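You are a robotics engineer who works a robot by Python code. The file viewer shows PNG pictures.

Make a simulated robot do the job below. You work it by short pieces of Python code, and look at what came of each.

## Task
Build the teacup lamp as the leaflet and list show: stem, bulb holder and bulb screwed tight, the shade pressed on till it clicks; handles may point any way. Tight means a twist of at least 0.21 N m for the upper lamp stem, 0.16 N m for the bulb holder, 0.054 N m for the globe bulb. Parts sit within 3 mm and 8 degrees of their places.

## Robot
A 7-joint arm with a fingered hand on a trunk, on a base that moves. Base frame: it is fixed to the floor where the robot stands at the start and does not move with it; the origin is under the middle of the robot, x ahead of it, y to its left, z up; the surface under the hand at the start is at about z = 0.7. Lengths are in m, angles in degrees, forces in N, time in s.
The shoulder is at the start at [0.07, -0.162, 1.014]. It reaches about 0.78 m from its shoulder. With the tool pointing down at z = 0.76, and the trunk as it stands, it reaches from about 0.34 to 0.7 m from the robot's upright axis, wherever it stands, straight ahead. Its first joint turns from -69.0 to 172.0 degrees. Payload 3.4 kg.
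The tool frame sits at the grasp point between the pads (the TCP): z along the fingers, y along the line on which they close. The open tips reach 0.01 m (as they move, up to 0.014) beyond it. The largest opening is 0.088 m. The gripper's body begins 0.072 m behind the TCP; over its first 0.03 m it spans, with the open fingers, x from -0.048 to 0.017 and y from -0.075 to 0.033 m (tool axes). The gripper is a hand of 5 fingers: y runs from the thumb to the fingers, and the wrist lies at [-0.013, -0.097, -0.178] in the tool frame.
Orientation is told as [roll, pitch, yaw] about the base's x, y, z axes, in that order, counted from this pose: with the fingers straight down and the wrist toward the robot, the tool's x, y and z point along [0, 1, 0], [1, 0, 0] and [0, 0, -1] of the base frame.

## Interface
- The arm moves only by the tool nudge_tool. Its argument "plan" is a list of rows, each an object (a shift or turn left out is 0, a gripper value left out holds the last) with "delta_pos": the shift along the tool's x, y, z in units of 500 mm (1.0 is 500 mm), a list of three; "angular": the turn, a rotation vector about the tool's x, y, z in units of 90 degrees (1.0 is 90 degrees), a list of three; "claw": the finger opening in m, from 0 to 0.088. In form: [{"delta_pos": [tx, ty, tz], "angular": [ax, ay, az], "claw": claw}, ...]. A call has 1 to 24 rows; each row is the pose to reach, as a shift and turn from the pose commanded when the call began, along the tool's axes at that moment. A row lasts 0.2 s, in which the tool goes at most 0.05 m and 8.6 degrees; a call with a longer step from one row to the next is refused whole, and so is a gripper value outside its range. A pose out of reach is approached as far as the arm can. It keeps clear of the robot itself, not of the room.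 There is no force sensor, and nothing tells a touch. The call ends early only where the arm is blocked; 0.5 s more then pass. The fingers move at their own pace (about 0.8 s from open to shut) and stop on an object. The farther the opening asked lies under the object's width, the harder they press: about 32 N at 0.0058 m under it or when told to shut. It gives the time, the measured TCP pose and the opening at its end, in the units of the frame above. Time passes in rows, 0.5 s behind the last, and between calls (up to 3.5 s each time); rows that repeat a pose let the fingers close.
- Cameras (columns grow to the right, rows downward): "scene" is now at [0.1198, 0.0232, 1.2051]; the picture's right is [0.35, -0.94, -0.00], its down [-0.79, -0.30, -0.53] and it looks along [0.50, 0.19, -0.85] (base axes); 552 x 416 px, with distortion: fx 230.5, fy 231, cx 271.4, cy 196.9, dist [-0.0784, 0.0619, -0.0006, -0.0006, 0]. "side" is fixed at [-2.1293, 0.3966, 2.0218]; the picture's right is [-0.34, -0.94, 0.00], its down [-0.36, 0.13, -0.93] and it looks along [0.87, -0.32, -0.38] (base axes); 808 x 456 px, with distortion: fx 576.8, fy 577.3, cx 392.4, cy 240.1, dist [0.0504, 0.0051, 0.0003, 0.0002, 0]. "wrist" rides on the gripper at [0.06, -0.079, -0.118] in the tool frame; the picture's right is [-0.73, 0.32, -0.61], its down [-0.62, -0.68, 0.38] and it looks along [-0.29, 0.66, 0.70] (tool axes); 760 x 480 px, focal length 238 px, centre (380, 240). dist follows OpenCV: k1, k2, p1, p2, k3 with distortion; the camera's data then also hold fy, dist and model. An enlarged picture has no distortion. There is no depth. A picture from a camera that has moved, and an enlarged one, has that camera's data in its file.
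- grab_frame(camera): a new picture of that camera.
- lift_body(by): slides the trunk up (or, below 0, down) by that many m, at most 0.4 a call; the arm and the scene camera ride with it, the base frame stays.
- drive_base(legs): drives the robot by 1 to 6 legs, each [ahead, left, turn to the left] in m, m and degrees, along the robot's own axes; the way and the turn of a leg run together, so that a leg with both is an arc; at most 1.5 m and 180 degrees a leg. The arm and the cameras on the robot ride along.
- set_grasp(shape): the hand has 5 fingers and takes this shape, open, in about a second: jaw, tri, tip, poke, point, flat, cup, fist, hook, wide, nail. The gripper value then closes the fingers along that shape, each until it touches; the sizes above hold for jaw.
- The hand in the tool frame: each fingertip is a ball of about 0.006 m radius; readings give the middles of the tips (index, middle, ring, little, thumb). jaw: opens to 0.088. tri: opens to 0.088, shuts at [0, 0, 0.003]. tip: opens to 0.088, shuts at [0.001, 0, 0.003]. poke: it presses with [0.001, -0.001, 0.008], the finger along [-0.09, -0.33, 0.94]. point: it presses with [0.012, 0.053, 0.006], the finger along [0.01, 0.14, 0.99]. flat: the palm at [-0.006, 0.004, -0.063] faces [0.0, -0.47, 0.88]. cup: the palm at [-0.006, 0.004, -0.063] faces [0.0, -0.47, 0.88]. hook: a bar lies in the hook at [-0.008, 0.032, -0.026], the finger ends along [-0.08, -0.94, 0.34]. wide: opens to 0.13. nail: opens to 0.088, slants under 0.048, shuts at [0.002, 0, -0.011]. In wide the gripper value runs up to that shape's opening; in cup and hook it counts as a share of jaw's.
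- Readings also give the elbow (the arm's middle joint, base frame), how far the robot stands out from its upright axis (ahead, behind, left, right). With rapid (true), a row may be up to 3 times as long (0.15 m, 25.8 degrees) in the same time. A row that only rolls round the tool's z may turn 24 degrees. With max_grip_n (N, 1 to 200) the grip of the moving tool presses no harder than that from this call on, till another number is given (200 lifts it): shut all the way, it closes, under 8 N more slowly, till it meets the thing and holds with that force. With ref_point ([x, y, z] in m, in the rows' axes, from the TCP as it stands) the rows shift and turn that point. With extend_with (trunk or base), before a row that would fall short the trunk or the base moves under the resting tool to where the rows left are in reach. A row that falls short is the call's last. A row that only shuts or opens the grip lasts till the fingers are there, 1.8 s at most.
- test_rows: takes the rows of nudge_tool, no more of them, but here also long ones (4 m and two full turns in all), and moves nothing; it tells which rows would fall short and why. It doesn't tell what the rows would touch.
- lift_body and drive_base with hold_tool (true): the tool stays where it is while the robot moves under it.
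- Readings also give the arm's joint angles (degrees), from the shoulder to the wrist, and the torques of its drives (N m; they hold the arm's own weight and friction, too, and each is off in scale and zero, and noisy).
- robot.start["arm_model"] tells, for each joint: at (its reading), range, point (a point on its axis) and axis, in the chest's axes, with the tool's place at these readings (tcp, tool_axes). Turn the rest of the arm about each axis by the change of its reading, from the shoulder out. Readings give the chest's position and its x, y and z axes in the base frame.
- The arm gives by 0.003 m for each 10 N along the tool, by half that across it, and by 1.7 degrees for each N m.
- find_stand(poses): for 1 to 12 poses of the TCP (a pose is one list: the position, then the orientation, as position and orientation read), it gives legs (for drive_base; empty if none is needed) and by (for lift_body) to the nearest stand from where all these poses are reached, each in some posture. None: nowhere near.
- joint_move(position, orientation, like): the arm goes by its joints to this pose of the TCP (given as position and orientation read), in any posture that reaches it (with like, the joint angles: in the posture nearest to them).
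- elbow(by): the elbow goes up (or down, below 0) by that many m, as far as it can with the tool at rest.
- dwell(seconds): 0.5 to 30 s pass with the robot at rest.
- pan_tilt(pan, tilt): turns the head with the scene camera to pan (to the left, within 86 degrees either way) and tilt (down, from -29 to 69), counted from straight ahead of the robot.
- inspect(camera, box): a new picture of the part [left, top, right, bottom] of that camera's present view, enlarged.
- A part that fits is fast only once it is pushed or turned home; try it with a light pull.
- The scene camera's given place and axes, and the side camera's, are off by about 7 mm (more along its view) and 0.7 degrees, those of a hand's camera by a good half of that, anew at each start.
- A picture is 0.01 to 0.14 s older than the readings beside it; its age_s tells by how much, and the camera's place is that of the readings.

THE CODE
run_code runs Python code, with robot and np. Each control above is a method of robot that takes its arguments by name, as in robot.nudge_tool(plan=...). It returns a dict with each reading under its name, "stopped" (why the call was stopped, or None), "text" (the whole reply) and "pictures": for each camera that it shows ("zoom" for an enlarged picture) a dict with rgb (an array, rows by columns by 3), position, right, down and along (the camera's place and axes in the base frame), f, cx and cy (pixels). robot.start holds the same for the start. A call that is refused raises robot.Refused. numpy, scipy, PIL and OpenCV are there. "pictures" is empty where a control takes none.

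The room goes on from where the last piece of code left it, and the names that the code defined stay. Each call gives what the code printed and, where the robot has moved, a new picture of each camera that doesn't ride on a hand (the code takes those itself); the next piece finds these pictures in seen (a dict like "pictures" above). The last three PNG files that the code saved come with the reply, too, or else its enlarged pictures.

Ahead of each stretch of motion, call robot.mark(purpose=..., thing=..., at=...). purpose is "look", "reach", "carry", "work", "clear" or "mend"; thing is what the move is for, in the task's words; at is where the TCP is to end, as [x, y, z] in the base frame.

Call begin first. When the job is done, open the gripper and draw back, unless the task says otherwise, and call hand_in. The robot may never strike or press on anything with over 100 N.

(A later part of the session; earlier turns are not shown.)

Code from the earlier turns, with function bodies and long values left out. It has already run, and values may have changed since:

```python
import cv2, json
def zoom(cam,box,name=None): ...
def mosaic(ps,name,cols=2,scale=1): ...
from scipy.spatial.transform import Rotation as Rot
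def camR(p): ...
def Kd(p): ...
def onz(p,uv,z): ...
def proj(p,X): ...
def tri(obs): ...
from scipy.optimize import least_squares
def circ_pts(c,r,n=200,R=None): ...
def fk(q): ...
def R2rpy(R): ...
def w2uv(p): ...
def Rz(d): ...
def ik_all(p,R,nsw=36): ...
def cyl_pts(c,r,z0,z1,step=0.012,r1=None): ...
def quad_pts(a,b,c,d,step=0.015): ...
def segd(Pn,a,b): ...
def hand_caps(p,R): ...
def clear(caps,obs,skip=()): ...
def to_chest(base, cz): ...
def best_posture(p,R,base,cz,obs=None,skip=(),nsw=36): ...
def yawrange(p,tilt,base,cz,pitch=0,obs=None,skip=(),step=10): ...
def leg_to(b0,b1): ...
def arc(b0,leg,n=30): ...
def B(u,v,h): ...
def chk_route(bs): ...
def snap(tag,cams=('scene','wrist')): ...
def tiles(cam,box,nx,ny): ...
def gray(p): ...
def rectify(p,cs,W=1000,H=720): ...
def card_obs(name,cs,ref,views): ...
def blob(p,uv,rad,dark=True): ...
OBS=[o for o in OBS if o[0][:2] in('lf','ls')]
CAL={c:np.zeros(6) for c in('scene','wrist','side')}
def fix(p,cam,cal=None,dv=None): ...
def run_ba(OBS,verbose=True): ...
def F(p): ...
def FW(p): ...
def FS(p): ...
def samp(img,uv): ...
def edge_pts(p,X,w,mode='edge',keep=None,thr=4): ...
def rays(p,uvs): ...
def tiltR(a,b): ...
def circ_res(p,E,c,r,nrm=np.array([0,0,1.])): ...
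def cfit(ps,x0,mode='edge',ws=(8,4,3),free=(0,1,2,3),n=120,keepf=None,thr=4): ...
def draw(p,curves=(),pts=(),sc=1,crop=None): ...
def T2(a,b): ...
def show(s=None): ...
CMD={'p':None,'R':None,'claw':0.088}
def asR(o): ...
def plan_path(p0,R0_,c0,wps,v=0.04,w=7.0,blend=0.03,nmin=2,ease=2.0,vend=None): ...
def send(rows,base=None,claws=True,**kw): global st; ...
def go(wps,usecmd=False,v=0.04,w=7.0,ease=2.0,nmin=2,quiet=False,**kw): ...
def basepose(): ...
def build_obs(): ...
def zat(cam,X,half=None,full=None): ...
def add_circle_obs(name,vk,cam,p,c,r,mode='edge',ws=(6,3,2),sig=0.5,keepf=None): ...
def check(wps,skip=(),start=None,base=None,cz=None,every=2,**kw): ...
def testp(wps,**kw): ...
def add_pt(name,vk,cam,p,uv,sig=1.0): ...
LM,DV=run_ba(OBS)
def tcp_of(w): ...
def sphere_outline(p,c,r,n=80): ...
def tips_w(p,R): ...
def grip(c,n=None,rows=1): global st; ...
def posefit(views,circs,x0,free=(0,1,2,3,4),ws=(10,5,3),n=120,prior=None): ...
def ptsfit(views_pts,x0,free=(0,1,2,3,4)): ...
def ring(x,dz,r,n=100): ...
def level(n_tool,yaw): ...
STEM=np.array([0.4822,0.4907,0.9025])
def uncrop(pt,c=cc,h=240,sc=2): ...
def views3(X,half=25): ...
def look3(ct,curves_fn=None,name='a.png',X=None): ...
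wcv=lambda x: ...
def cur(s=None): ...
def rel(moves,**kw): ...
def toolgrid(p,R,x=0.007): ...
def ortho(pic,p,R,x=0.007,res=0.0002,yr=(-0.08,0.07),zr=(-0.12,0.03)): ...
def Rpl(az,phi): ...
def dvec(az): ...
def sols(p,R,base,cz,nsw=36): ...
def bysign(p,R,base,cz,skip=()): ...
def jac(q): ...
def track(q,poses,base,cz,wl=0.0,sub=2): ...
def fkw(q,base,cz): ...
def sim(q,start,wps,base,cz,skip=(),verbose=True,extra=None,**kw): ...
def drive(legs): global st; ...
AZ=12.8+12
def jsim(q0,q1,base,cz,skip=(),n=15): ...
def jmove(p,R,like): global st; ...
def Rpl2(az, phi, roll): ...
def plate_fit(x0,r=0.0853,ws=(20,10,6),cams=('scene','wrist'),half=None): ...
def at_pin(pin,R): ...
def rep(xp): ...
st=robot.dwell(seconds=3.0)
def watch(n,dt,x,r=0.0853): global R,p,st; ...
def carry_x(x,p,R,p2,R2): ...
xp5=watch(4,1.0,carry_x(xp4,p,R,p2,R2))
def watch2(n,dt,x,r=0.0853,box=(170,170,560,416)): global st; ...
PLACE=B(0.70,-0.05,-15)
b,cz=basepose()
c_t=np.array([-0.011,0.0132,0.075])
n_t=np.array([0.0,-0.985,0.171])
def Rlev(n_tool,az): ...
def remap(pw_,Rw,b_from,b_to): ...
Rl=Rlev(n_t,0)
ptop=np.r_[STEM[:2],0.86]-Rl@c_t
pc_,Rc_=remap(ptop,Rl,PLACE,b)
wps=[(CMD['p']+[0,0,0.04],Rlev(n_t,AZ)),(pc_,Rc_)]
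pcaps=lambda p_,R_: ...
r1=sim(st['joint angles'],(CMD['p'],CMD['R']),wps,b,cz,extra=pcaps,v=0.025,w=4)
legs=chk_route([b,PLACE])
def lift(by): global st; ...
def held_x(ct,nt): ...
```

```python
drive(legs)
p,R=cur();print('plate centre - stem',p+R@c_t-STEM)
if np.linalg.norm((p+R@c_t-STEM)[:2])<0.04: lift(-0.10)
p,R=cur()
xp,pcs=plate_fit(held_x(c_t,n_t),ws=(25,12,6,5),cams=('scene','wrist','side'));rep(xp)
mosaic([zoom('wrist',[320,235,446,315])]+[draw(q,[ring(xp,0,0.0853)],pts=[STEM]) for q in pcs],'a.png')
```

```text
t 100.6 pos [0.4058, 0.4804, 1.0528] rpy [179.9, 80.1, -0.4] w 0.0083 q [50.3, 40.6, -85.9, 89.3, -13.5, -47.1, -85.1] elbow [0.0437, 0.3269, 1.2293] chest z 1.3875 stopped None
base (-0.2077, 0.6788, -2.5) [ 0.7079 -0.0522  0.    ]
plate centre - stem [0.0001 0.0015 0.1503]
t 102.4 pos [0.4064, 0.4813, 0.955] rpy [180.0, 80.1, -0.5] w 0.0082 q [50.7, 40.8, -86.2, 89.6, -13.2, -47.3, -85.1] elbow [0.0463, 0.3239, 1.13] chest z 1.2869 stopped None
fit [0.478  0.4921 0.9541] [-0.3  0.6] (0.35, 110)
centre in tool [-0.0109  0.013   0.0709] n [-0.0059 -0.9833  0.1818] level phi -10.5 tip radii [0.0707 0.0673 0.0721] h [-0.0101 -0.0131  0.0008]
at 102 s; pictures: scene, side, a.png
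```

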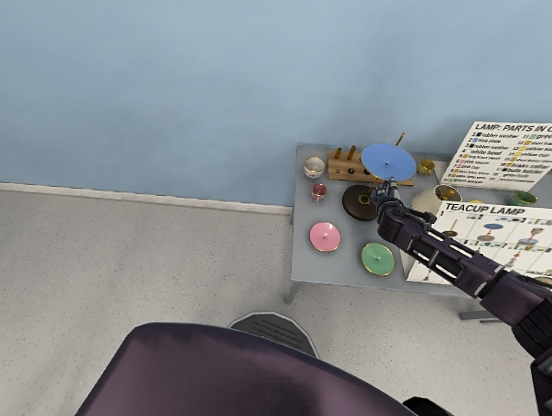

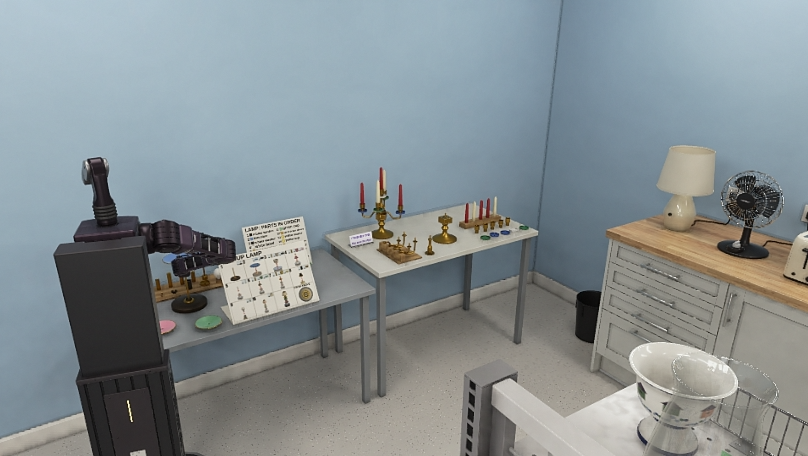

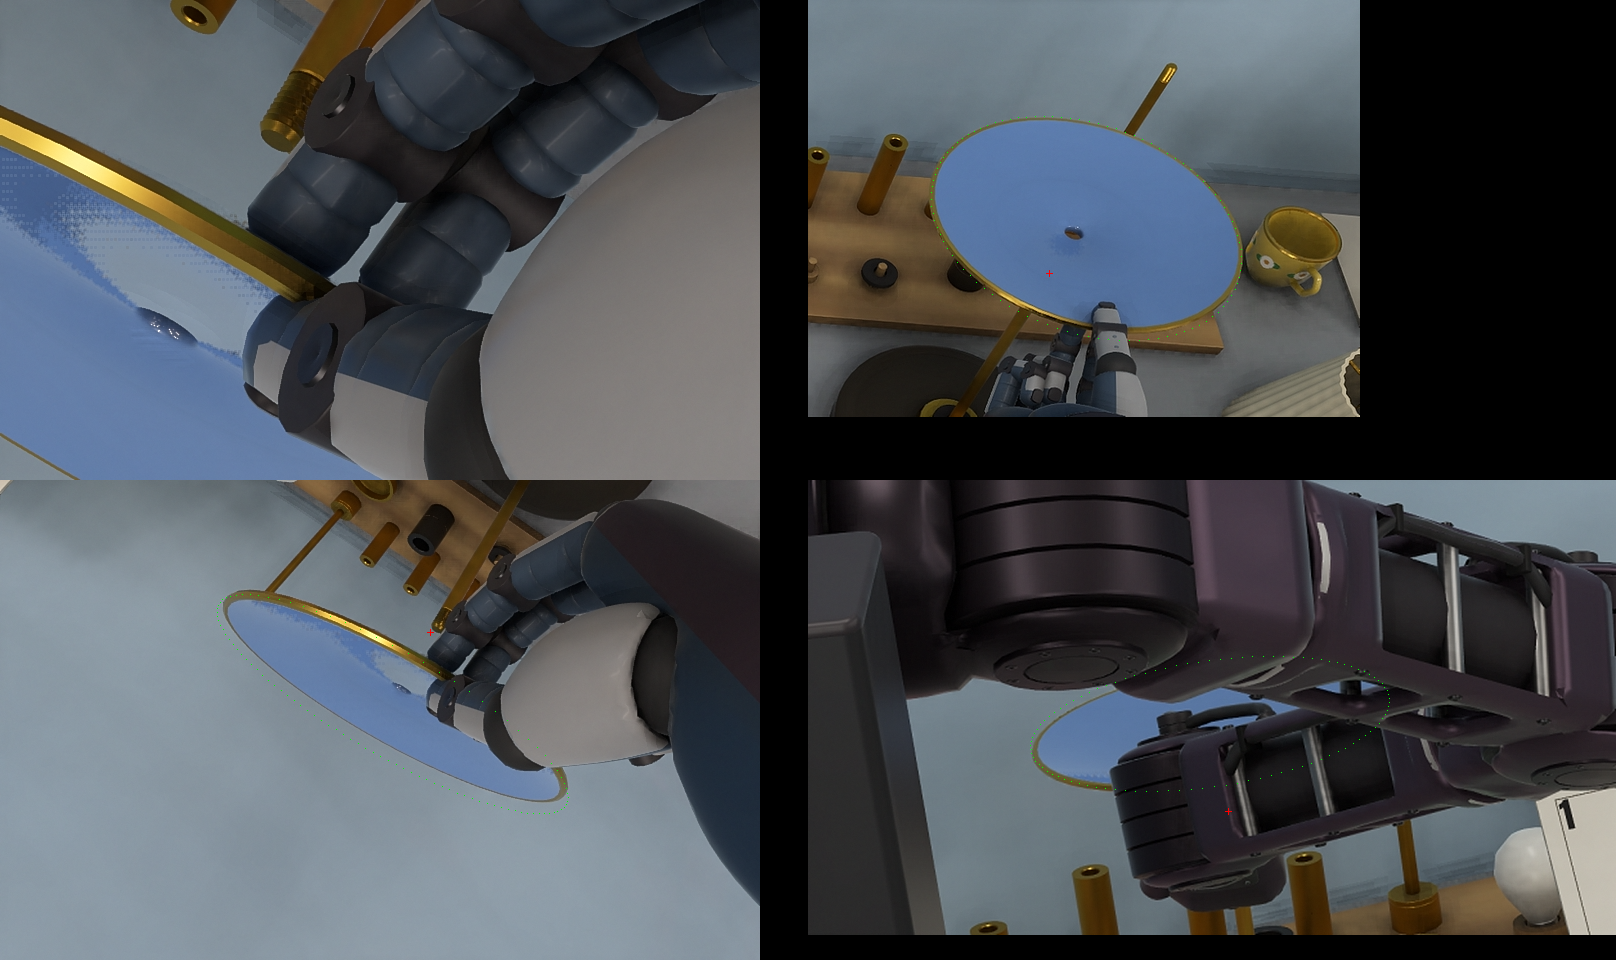

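```python
d=snap('Pthread')
zw1=FW(zoom('wrist',[300,225,426,305]));zw2=FW(zoom('wrist',[290,140,470,254]));zc1_=F(zat('scene',xp[:3],full=d['scene']));zc2_=F(zat('scene',[*STEM[:2],0.76],full=d['scene']))
lm=[LM[k] for k in('s1','sL','s3','s4','holder','psau','gsau','ustem')]+[STEM,[*STEM[:2],0.735],[*STEM[:2],0.82]]
mosaic([draw(zw1,pts=lm),draw(zw2,pts=lm),draw(zc1_,pts=lm),draw(zc2_,[circ_pts([*STEM[:2],0.731],0.0221,60)],pts=lm)],'a.png')
```

```text
at 102 s; pictures: a.png
```

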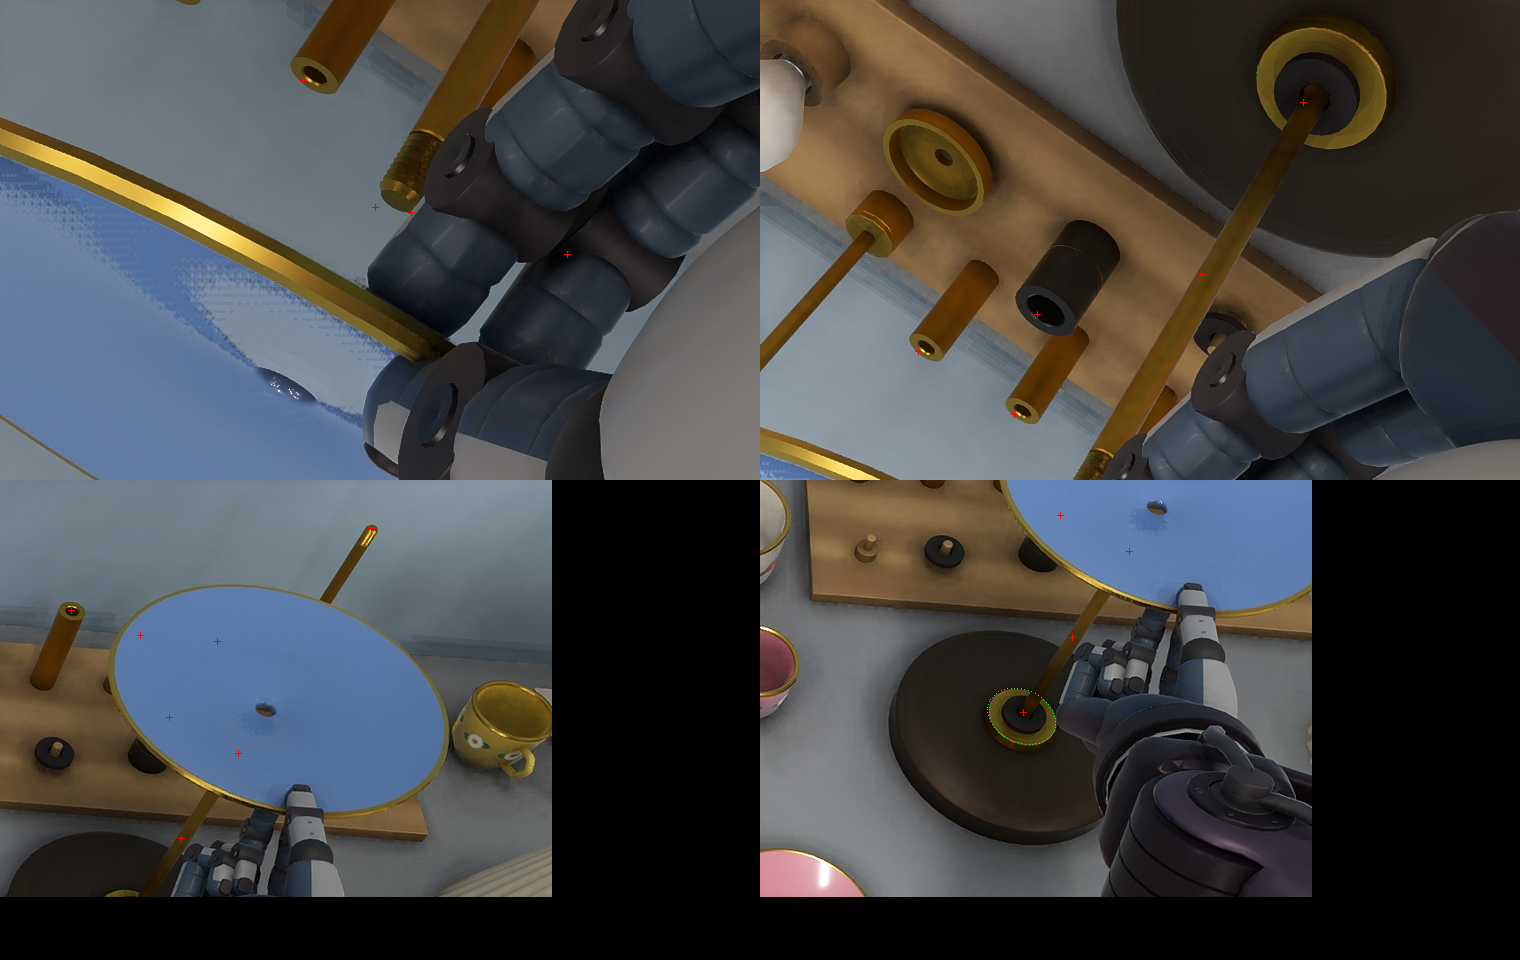

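```python
def raw(pf,cam):
    # undo fix()
    x=CAL[cam];R2=camR(pf);R_=R2@Rot.from_rotvec(x[:3]).as_matrix().T;q=dict(pf);q['position']=pf['position']-R_@x[3:];q['right'],q['down'],q['along']=R_.T;return q
rw1,rw2,rc1,rc2=raw(zw1,'wrist'),raw(zw2,'wrist'),raw(zc1_,'scene'),raw(zc2_,'scene')
def add_near(name,vk,cam,rp,uv,r,mode='edge',ws=(4,2,2),sig=0.6,z=None):
    pf=fix(rp,cam);c=onz(pf,uv,LM[name][2] if z is None else z);x=cfit([pf],list(c)+[r],mode,ws,free=(0,1,3))
    u=proj(pf,x[:3])[0];OBS.append((name,vk,cam,rp,u,sig));print(name,cam,np.round(u,1),'r %.4f'%x[3],cfit.err)
add_near('s3','Pt','wrist',rw2,(1022-760,410),0.0095);add_near('s4','Pt','wrist',rw2,(926-760,347),0.0095);add_near('holder','Pt','wrist',rw2,(1044-760,310),0.015)
add_pt('stem','Pt','wrist',rw1,(397,197),1.5)
add_near('sL','Pt','scene',rc1,(71,610-480),0.0095)
add_pt('ustem','Pt','scene',rc1,(371.5,528-480),1.2)
zq=zat('scene',LM['psau'],full=d['scene']);add_near('psau','Pt','scene',zq,proj(F(zq),LM['psau'])[0],0.0053,'in_dark')
zq=zat('scene',LM['gsau'],full=d['scene']);add_near('gsau','Pt','scene',zq,proj(F(zq),LM['gsau'])[0],0.0053,'in_dark')
zq=zat('wrist',LM['ustem'],full=d['wrist'])
import inspect as _i
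src='''
def run_ba(OBS,verbose=True):
    from collections import defaultdict
    byl=defaultdict(list)
    for o in OBS: byl[o[0]].append(o)
    names=[n for n,v in byl.items() if len({(o[1],o[2]) for o in v})>=2]
    ob=[o for n in names for o in byl[n]];li={n:i for i,n in enumerate(names)}
    X0=np.array([tri([(fix(o[3],o[2]),o[4]) for o in byl[n]])[0] for n in names])
    vk=sorted({(str(o[1]),o[2]) for o in ob if o[2]!='side'});vi={k:i for i,k in enumerate(vk)}
    ci={'scene':0,'wrist':1,'side':2}
    C=np.array([o[3]['position'] for o in ob]);RR=[]
    for o in ob:
        u_,_,v_=np.linalg.svd(camR(o[3]));RR.append(u_@v_)
    RR=np.array(RR)
    N=np.array([cv2.undistortPoints(np.array([[o[4]]],float),*Kd(o[3]))[0,0] for o in ob]);Fs=np.array([o[3]['f']/o[5] for o in ob])
    L=np.array([li[o[0]] for o in ob]);Ci=np.array([ci[o[2]] for o in ob]);V=np.array([vi.get((str(o[1]),o[2]),len(vk)) for o in ob])
    sc=np.array([[.012]*3+[.007]*3,[.007]*3+[.004]*3,[.012]*3+[.01]*3]);sv=np.array([[.0015]*3+[.0007]*3 if k[1]=='wrist' else [.0005]*3+[.0003]*3 for k in vk])
    def f(x):
        cal=x[:18].reshape(3,6);dv=np.vstack([x[18:18+6*len(vk)].reshape(-1,6),np.zeros(6)]);X=x[18+6*len(vk):].reshape(-1,3)
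        e=cal[Ci]+dv[V];Xc=np.einsum('nij,ni->nj',RR,X[L]-C)-e[:,3:];Xc=Rot.from_rotvec(-e[:,:3]).apply(Xc)
        r=(Xc[:,:2]/Xc[:,2:]-N)*Fs[:,None]
        r=r/np.sqrt(np.sqrt(1+(r**2).sum(1,keepdims=True)/4))
        return np.r_[r.ravel(),(cal/sc).ravel(),(dv[:-1]/sv).ravel()]
    x0=np.r_[CAL['scene'],CAL['wrist'],CAL['side'],np.zeros(6*len(vk)),X0.ravel()]
    s=least_squares(f,x0,x_scale=1e-3,method='lm',max_nfev=30000)
    cov=np.linalg.inv(s.jac.T@s.jac);sd=np.sqrt(np.diag(cov))
    for c,i in ci.items():
        CAL[c]=s.x[6*i:6*i+6]
        if verbose: print(c,'rot deg',np.degrees(CAL[c][:3]).round(2),'mm',(CAL[c][3:]*1e3).round(1),'sd',np.degrees(sd[6*i:6*i+3]).round(2),(sd[6*i+3:6*i+6]*1e3).round(1),'rms',np.sqrt((s.fun[:2*len(ob)].reshape(-1,2)[Ci==i]**2).mean()).round(2))
    dv=s.x[18:18+6*len(vk)].reshape(-1,6)
    if verbose:
        for k,e in zip(vk,dv): print(k,np.degrees(e[:3]).round(2),(e[3:]*1e3).round(1))
    return dict(zip(names,s.x[18+6*len(vk):].reshape(-1,3))),dict(zip(vk,dv))
'''
exec(src)
LM,DV=run_ba(OBS)
for n,X in LM.items():
    if n[:2] not in('lf','ls'): print(n,X)
```

```text
s3 wrist [261.8 410.6] r 0.0093 (0.08586228989557565, 120)
s4 wrist [165.6 347.1] r 0.0093 (0.08246198193267522, 120)
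holder wrist [284.9 310.8] r 0.0148 (0.0918522312073287, 120)
sL scene [ 71.7 130.5] r 0.0094 (0.06330774346330675, 120)
psau scene [273.5 210.4] r 0.0052 (0.10194532346036286, 120)
gsau scene [278.5 211.3] r 0.0052 (0.0973657924510476, 120)
scene rot deg [ 0.55  0.59 -0.13] mm [ 4.  -1.1  2. ] sd [0.04 0.03 0.03] [0.6 0.6 0.8] rms 0.34
wrist rot deg [ 0.09  0.19 -0.21] mm [ 0.2 -2.7  8.5] sd [0.05 0.05 0.05] [0.5 0.4 0.7] rms 0.12
side rot deg [ 0.06 -0.5  -0.18] mm [ 1.2 -0.2  3.3] sd [0.06 0.05 0.05] [2.8 3.  2.4] rms 0.25
('0', 'scene') [ 0. -0. -0.] [ 0.1  0.  -0. ]
('0', 'wrist') [ 0.03  0.01 -0.01] [ 0.2 -0.  -0.2]
('1', 'scene') [ 0.   -0.01 -0.02] [-0.1 -0.2  0.2]
('1', 'wrist') [-0.06  0.03 -0.02] [0.3 0.4 0.1]
('2', 'scene') [-0. -0.  0.] [ 0.  -0.   0.1]
('2', 'wrist') [ 0.1  -0.03 -0.01] [-0.1 -0.1  0.2]
('3', 'scene') [-0.01  0.01  0.02] [-0.1  0.1 -0.3]
('3', 'wrist') [-0.05  0.03 -0.01] [-0.3  0.2 -0.1]
('A', 'wrist') [-0.03  0.04  0.01] [ 0.8 -0.3 -0.2]
('B', 'scene') [-0.02  0.01 -0.  ] [0.1 0.2 0. ]
('B', 'wrist') [-0.02  0.02  0.03] [0.2 0.6 0.4]
('C', 'wrist') [ 0.01 -0.01  0.  ] [-0.3 -0.3  0. ]
('Ppre', 'wrist') [0.03 0.01 0.01] [ 0.  -0.4  0.2]
('Pt', 'scene') [ 0.02 -0.    0.  ] [-0.  -0.1  0. ]
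('Pt', 'wrist') [-0.   -0.08 -0.01] [-0.9 -0.2 -0.1]
s1 [0.6832 0.6276 0.7649]
sL [0.6955 0.5729 0.7848]
s3 [0.7076 0.5184 0.7648]
s4 [0.7198 0.4638 0.7648]
holder [0.6438 0.4877 0.7545]
psau [0.2897 0.6077 0.7043]
gsau [0.2652 0.4164 0.7044]
plate [ 0.5194 -0.1774  0.7045]
ysau [0.5755 0.0441 0.7045]
w1 [0.6052 0.6103 0.7213]
w2 [0.617  0.5567 0.7218]
stem [0.4825 0.4909 0.9002]
ustem [0.7322 0.4088 0.8764]
at 102 s; pictures: 405_zoom.png, 406_zoom.png, 407_zoom.png
```

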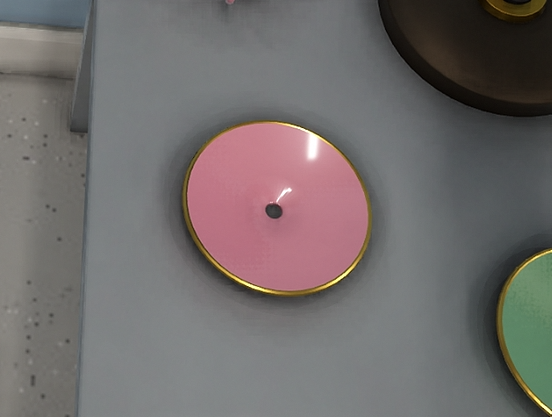

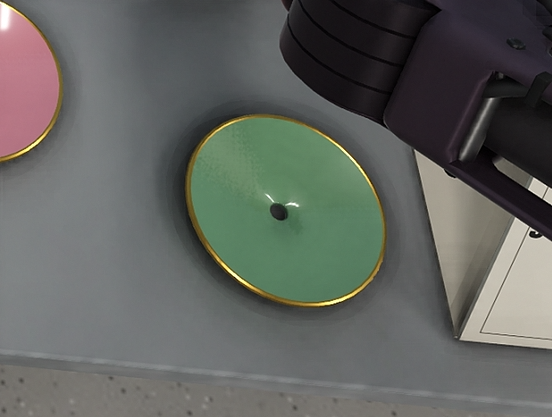

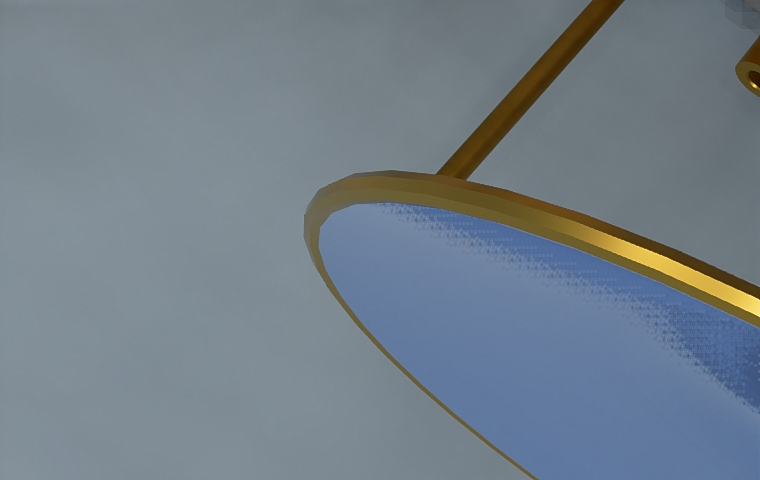

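```python
STEM=LM['stem'].copy();TABLE=0.6995
def gold_pts(p,X,w,keep=None):
    uv=proj(p,X);t=np.roll(uv,-1,0)-np.roll(uv,1,0);n=np.c_[t[:,1],-t[:,0]];n/=np.linalg.norm(n,axis=1)[:,None]+1e-9
    s=np.arange(-w,w+.01,0.5);V=samp(p['rgb'].astype('f4'),uv[:,None]+n[:,None]*s[None,:,None])
    R_,G_,B_=V[...,0],V[...,1],V[...,2]
    m=(R_-B_>0.2*R_+3)&(G_>0.62*R_)&(G_<1.0*R_+3)&(G_-B_>0.12*R_)
    E=[];h,w_=p['rgb'].shape[:2]
    for i in range(len(uv)):
        if keep is not None and not keep[i]: continue
        if not(2<uv[i,0]<w_-2 and 2<uv[i,1]<h-2) or m[i,0] or m[i,-1]: continue
        k=np.where(m[i])[0]
        if len(k)<2 or (k[-1]-k[0]+1)>1.6*len(k)+2: continue
        E.append(uv[i]+n[i]*(s[k[0]]+s[k[-1]])/2)
    return np.array(E).reshape(-1,2)
_edge_pts=edge_pts
def edge_pts(p,X,w,mode='edge',keep=None,thr=4):
    return gold_pts(p,X,w,keep) if mode=='gold2' else _edge_pts(p,X,w,mode,keep,thr)
pc=F(rc1);zwp=FW(zoom('wrist',[160,170,560,423]))
x=held_x(c_t+[0,0.004,0],np.array([0,-0.975,0.22]))
x=posefit([pc,zwp],[(None,0,0.0853,'gold2',None)],x,ws=(25,16,12,10));p,R=cur();print(x,np.degrees(x[3:]),posefit.err);rep(x)
pw1=FW(rw1)
uh=blob(rc1,(265,230),7);print(uh)
H,e=tri([(pc,uh),(pw1,(288,386))]);print('hole',H,e,'from rim',x[:3]-tiltR(*x[3:])[:,2]*0.012)
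mosaic([draw(pc,[ring(x,0,0.0853),ring(x,-0.012,0.0052,20)]),draw(zwp,[ring(x,0,0.0853),ring(x,-0.012,0.0052,20)],pts=[STEM]),draw(pw1,[ring(x,0,0.0853,400),ring(x,-0.012,0.0052,40)]+[sphere_outline(pw1,c,0.006) for c in tips_w(p,R)[[0,1,4]]],pts=[STEM])],'a.png')
```

```text
[ 0.4845  0.4917  0.9485 -0.034   0.0508] [-1.9466  2.9085] (0.2, 102)
centre in tool [-0.0105  0.0196  0.0764] n [-0.0348 -0.9747  0.2206] level phi -12.8 tip radii [0.0766 0.0735 0.0787] h [-0.0081 -0.0106  0.0029]
(np.float64(265.23809523809524), np.float64(230.30357142857142))
hole [0.4812 0.4917 0.9371] [0.00030023437390622334, 0.00030023437390623423] from rim [0.4839 0.4913 0.9365]
at 102 s; pictures: a.png
```

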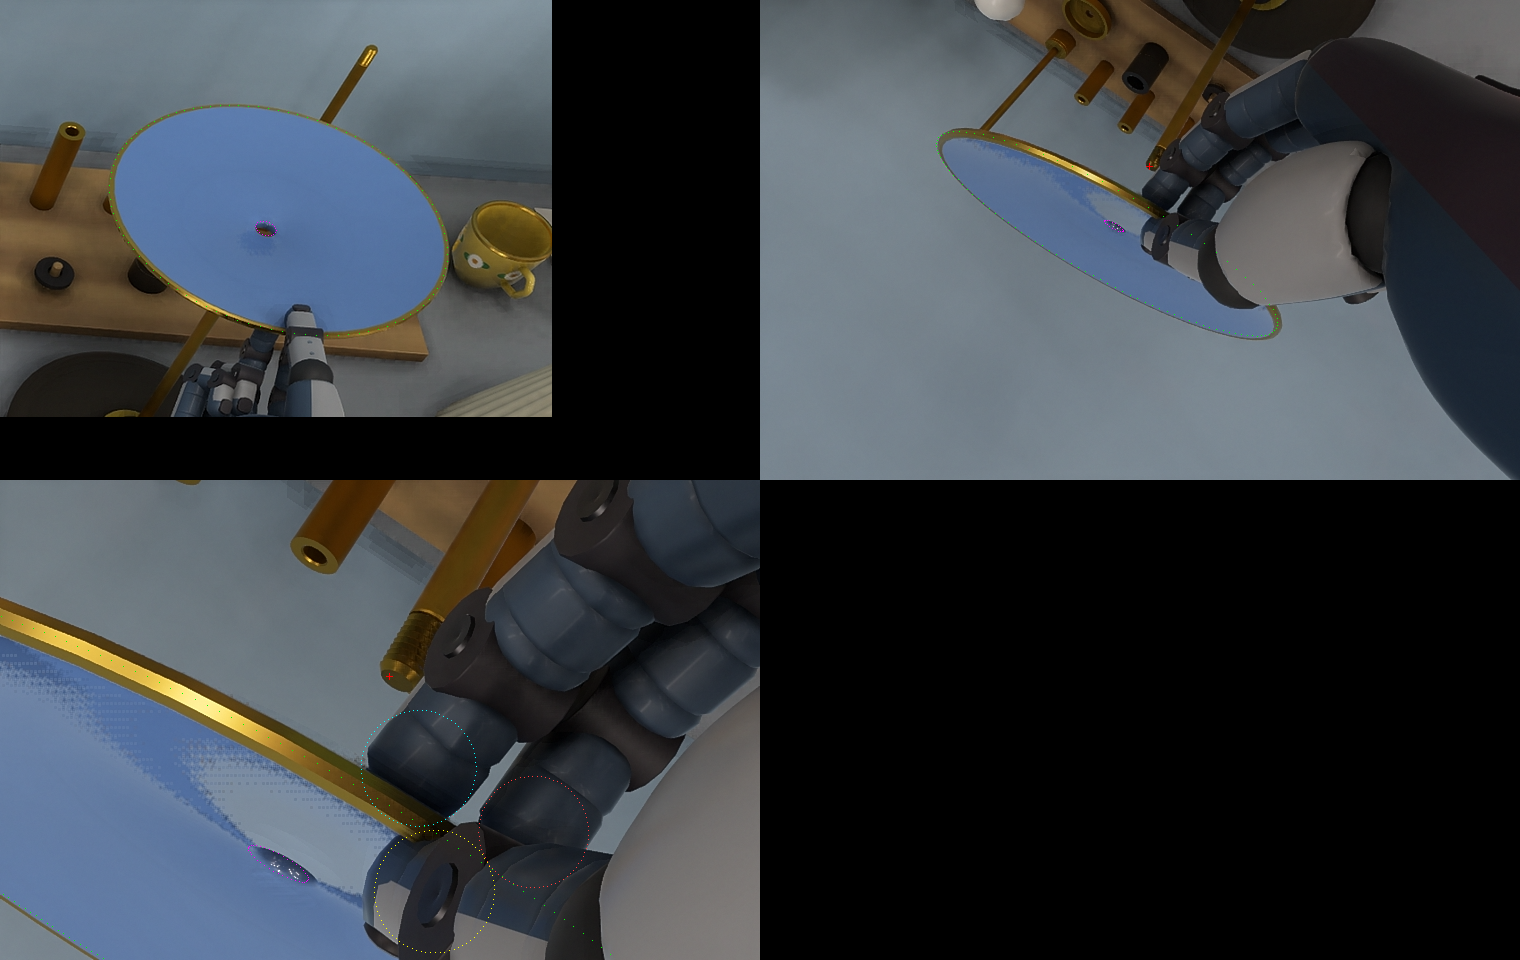

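```python
Hc=np.array([0.4824,0.4915,0.9368]);h_t=R.T@(Hc-p);c_t=R.T@(x[:3]-p);n_t=R.T@tiltR(*x[3:])[:,2]
rel([np.r_[STEM[:2]-Hc[:2],0.9058-Hc[2]]],v=0.008,ease=1.5)
def plate_look(r=0.0853,dz=-0.012,box=(160,170,560,423),ws=(16,12,10)):
    global p,R,pc,pwz,pw1
    p,R=cur();x0=held_x(c_t,n_t)
    pc=F(zat('scene',x0[:3]));pwz=FW(zoom('wrist',list(box)));pw1=FW(zat('wrist',p+R@h_t))
    x=posefit([pc,pwz],[(None,0,r,'gold2',None)],x0,ws=ws);rep(x);h=x[:3]+tiltR(*x[3:])[:,2]*dz
    print('tilt',np.degrees(x[3:]).round(1),'hole-stem',((h-STEM)*1e3).round(1),posefit.err)
    mosaic([draw(pc,[ring(x,0,r)],pts=[STEM]),draw(pc,[ring(x,dz,0.0052,30)],pts=[STEM],sc=6,crop=(h,208)),draw(pwz,[ring(x,0,r)],pts=[STEM]),draw(pw1,[ring(x,dz,0.0052,30)],pts=[STEM])],'a.png')
    return x,h
x,h=plate_look()
```

```text
t 104.6 pos [0.4065, 0.4817, 0.923] rpy [-179.8, 80.1, -0.2] w 0.0083 q [47.4, 38.0, -85.6, 83.3, -18.4, -44.2, -81.5] elbow [0.0419, 0.3379, 1.1123] chest z 1.2869 stopped None
  rows 6 err mm [ 4.8 -0.9 -0.7] deg [ 0.02 -0.01 -0.07]
centre in tool [-0.0112  0.0187  0.0756] n [-0.0397 -0.9746  0.2206] level phi -12.8 tip radii [0.0759 0.0726 0.0779] h [-0.0089 -0.0113  0.0021]
tilt [-2.2  2.9] hole-stem [0.7 1.7 5.9] (0.31, 112)
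at 105 s; pictures: scene, side, a.png
```

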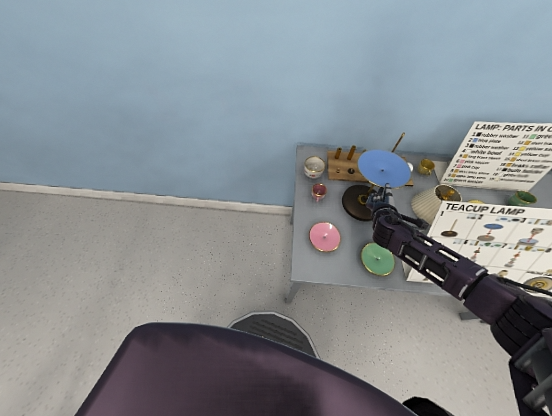

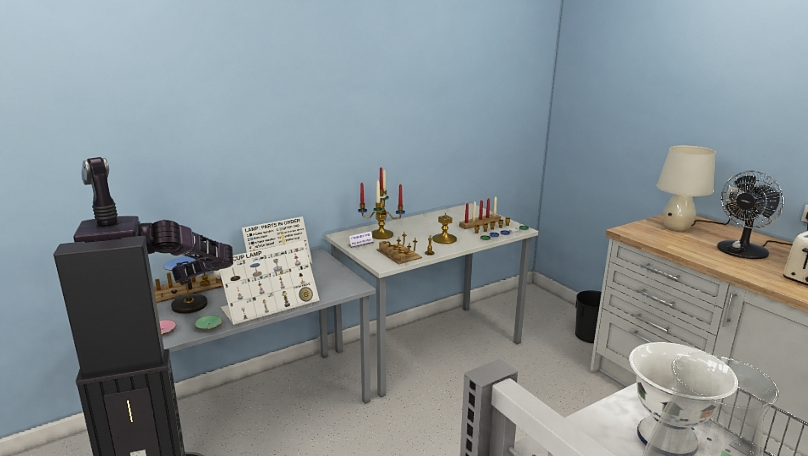

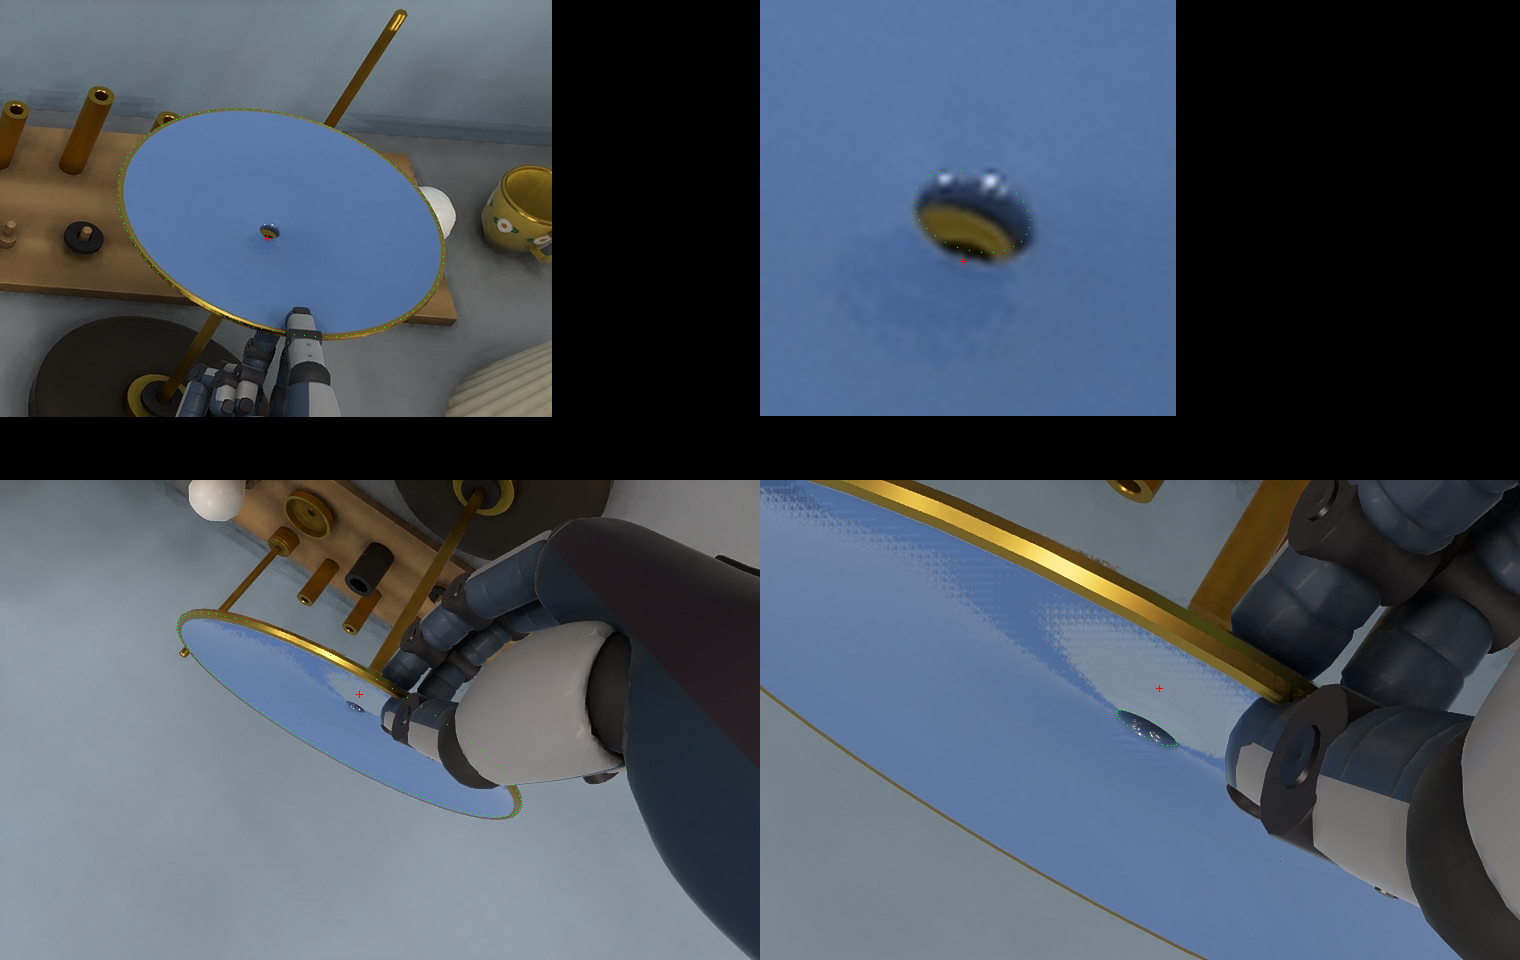

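```python
sd=np.array([-0.0002,-0.0015,0])
rel([sd+[0,0,-0.001],sd+[0,0,-0.013]],v=0.003,ease=1)
x,h=plate_look()
```

```text
t 106.2 pos [0.4045, 0.4781, 0.9095] rpy [-179.8, 80.0, -0.2] w 0.0083 q [45.9, 36.9, -85.2, 80.2, -21.0, -42.4, -79.5] elbow [0.039, 0.341, 1.1068] chest z 1.2869 stopped None
  rows 6 err mm [ 3.7 -2.7 -1.6] deg [ 0.01 -0.11 -0.09]
centre in tool [-0.0123  0.018   0.0778] n [-0.0456 -0.9797  0.1951] level phi -11.3 tip radii [0.0767 0.0749 0.0803] h [-0.0089 -0.0106  0.0031]
tilt [-2.6  1.3] hole-stem [ 1.8 -0.7 -6.8] (0.22, 110)
at 106 s; pictures: scene, side, a.png
```

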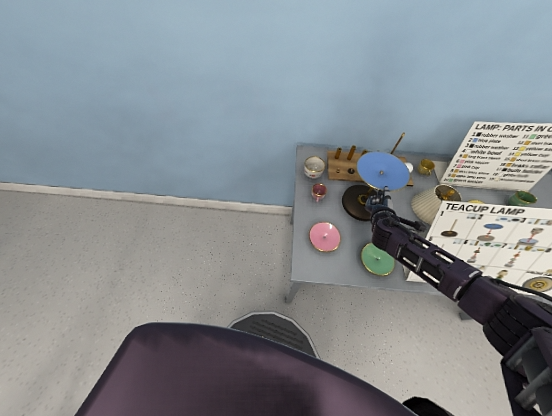

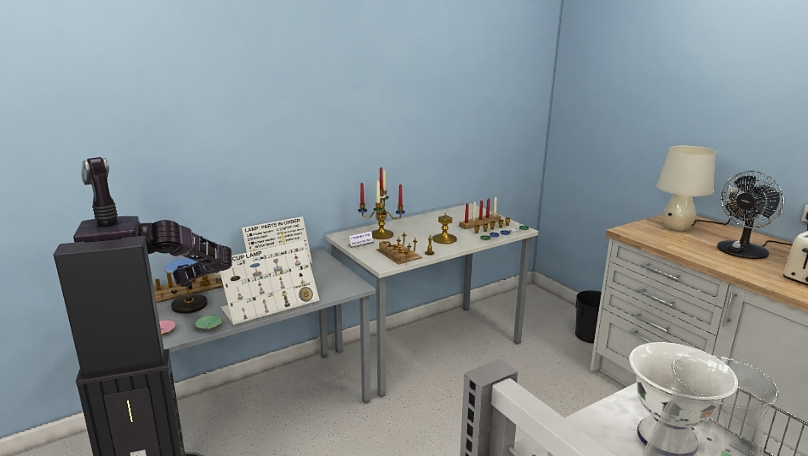

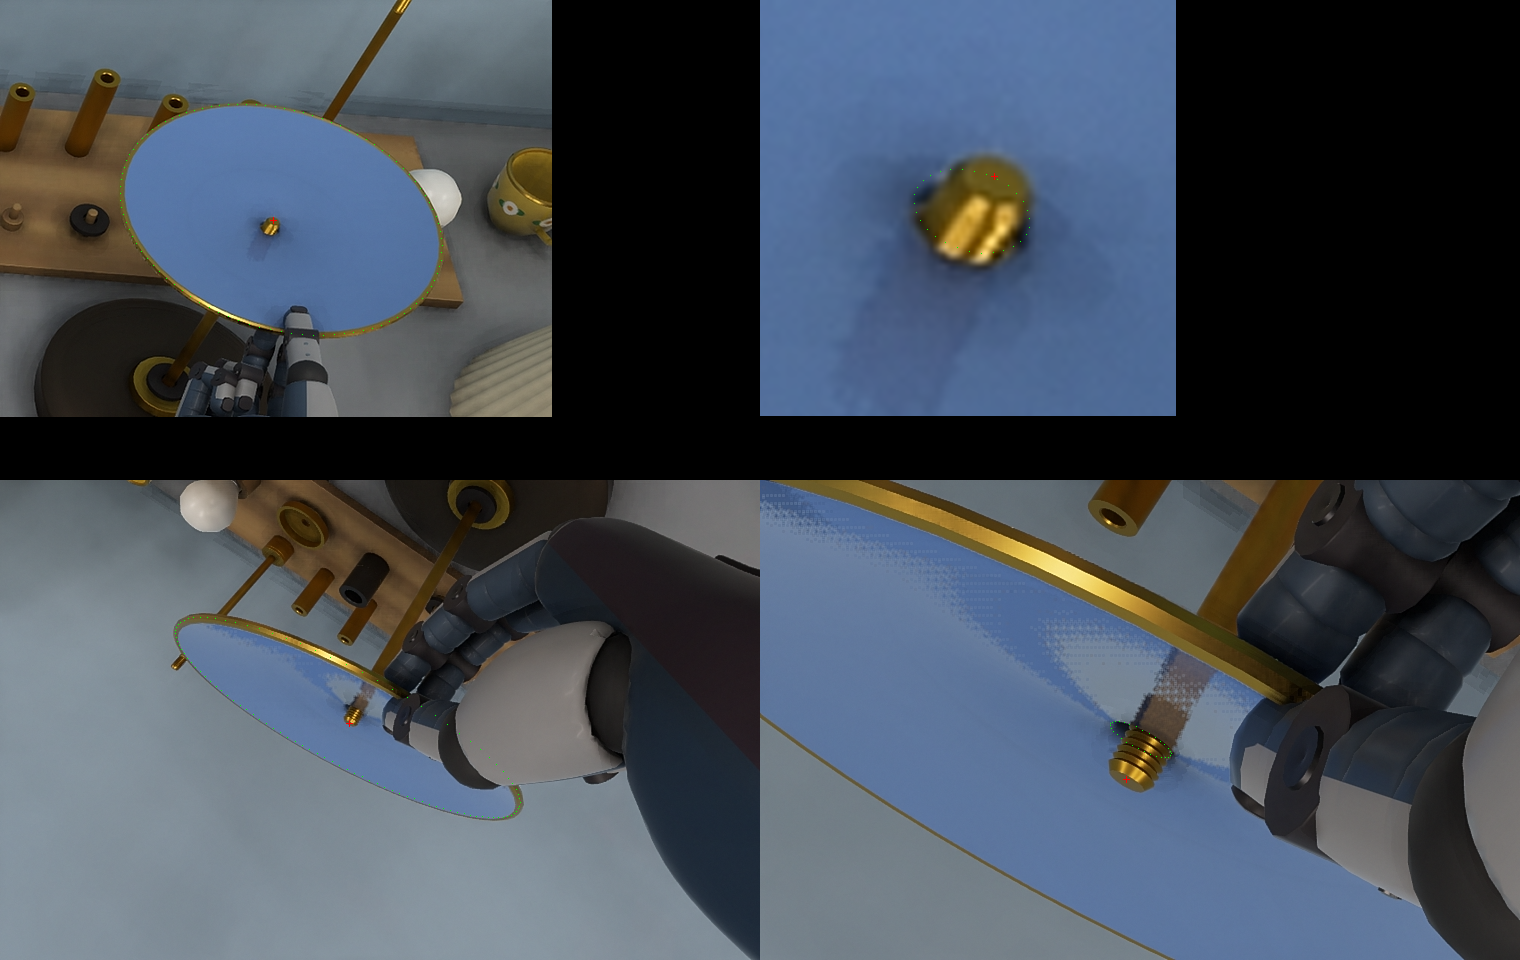

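```python
h_t=R.T@(h-p);c_t=R.T@(x[:3]-p);n_t=R.T@tiltR(*x[3:])[:,2]
hc=CMD['p']+CMD['R']@h_t+np.array([-0.0007,0.0005,0]);dz=0.7385-h[2]
Rt=Rot.from_rotvec(np.cross([0,0,1],dvec(0))*np.radians(5)).as_matrix()@CMD['R']
wps=[(hc+[0,0,-0.005]-CMD['R']@h_t,CMD['R']),(hc+[0,0,dz+0.03]-CMD['R']@h_t,CMD['R']),(hc+[0,0,dz]-Rt@h_t,Rt,None,0.008)]
b,cz=basepose();sim(st['joint angles'],(CMD['p'],CMD['R']),wps,b,cz,skip=('lamp',),v=0.015)
go(wps,usecmd=True,v=0.015)
x,h=plate_look()
```

```text
q [ 39   8 -87  16 -75 -19 -21] margin 14 err 0.000 |q6|min 19 dq 8 ez 1.05 arm 0.133 leaflet hand 0.070 leaflet rows 14
t 109.5 pos [0.4058, 0.4805, 0.7633] rpy [180.0, 85.1, -0.2] w 0.0082 q [39.9, 5.8, -95.9, 11.7, -73.5, -19.6, -13.2] elbow [0.0541, 0.5024, 1.05] chest z 1.2884 stopped None
  rows 14 err mm [ 3.6 -0.9 -0.1] deg [ 0.02 -0.05  0.19]
centre in tool [-0.0107  0.0158  0.0772] n [-0.0713 -0.983   0.1694] level phi -9.8 tip radii [0.0774 0.0737 0.0791] h [-0.0083 -0.012   0.0029]
tilt [-4.1  4.9] hole-stem [   0.4    0.  -158.2] (0.41, 112)
at 109 s; pictures: scene, side, a.png
```

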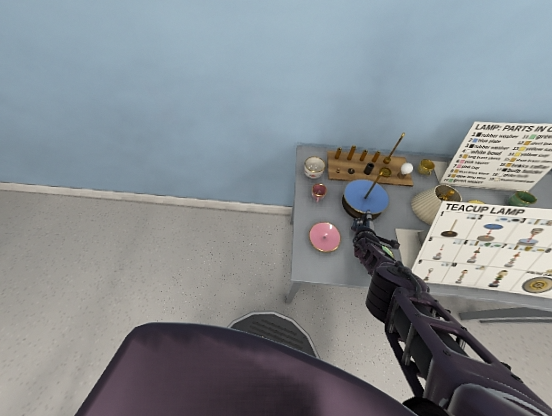

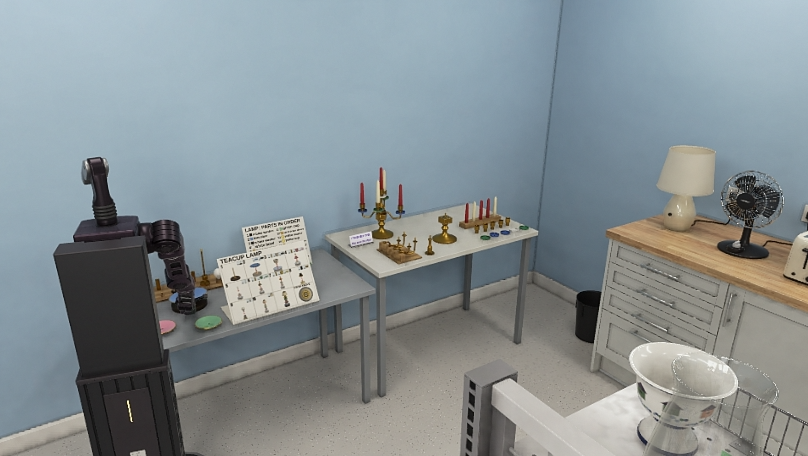

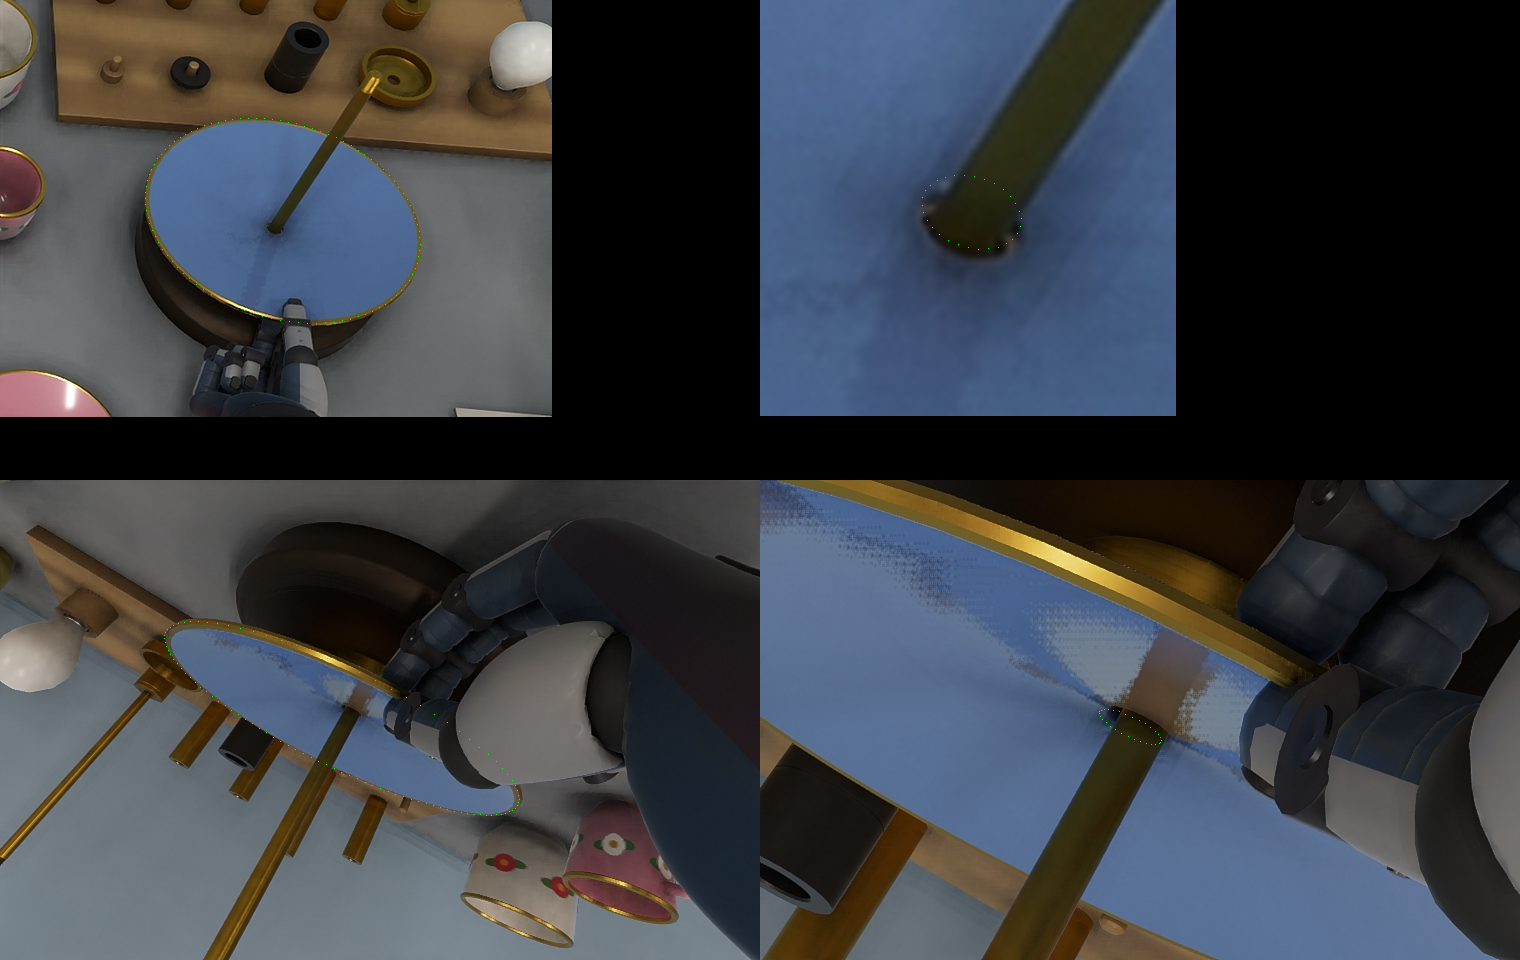

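```python
robot.mark(purpose='clear',thing='blue plate',at=[0.35,0.48,0.85])
grip(0.022)
rel([[-0.004,0,-0.006],[-0.028,0,-0.007]],v=0.006,ease=1)
rel([[-0.02,0.005,0.02],[-0.03,0.02,0.10]],v=0.03)
pc=F(zat('scene',[*STEM[:2],0.75]));pd=FS(zat('side',[*STEM[:2],0.75],half=35));pw=FW(zat('wrist',[*STEM[:2],0.75],half=150))
x=posefit([pc,pw],[(None,0,0.0853,'gold2',None)],[*STEM[:2],0.750,0,0],ws=(16,12,10));print(x,np.degrees(x[3:]),posefit.err)
mosaic([draw(q,[ring(x,0,0.0853)]) for q in(pc,pd,pw)],'a.png')
```

```text
grip w 0.0226 tips [[0.0072, 0.0165, 0.004], [-0.0075, 0.0157, 0.0032], [-0.0207, -0.0045, -0.048], [-0.0299, -0.0068, -0.0539], [-0.0003, -0.0164, 0.0016]] stopped None
t 111.9 pos [0.4051, 0.4794, 0.7638] rpy [-179.0, 85.3, 0.3] w 0.0226 q [39.3, 6.5, -90.3, 13.3, -74.6, -19.3, -17.4] elbow [0.0518, 0.4998, 1.0461] chest z 1.2885 stopped None
  rows 7 err mm [30.6 -2.1  7.4] deg [ 0.15  0.12 -0.4 ]
t 114.2 pos [0.3777, 0.4993, 0.8632] rpy [-178.7, 85.2, 0.7] w 0.0226 q [33.6, 32.2, -71.7, 78.1, -20.5, -41.1, -91.3] elbow [0.0125, 0.3665, 1.0628] chest z 1.288 stopped None
  rows 6 err mm [33.5 -2.   6.3] deg [ 0.16  0.04 -0.34]
[0.4796 0.4917 0.7542 0.0008 0.0029] [0.0473 0.1642] (0.21, 90)
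at 114 s; pictures: scene, side, a.png
```

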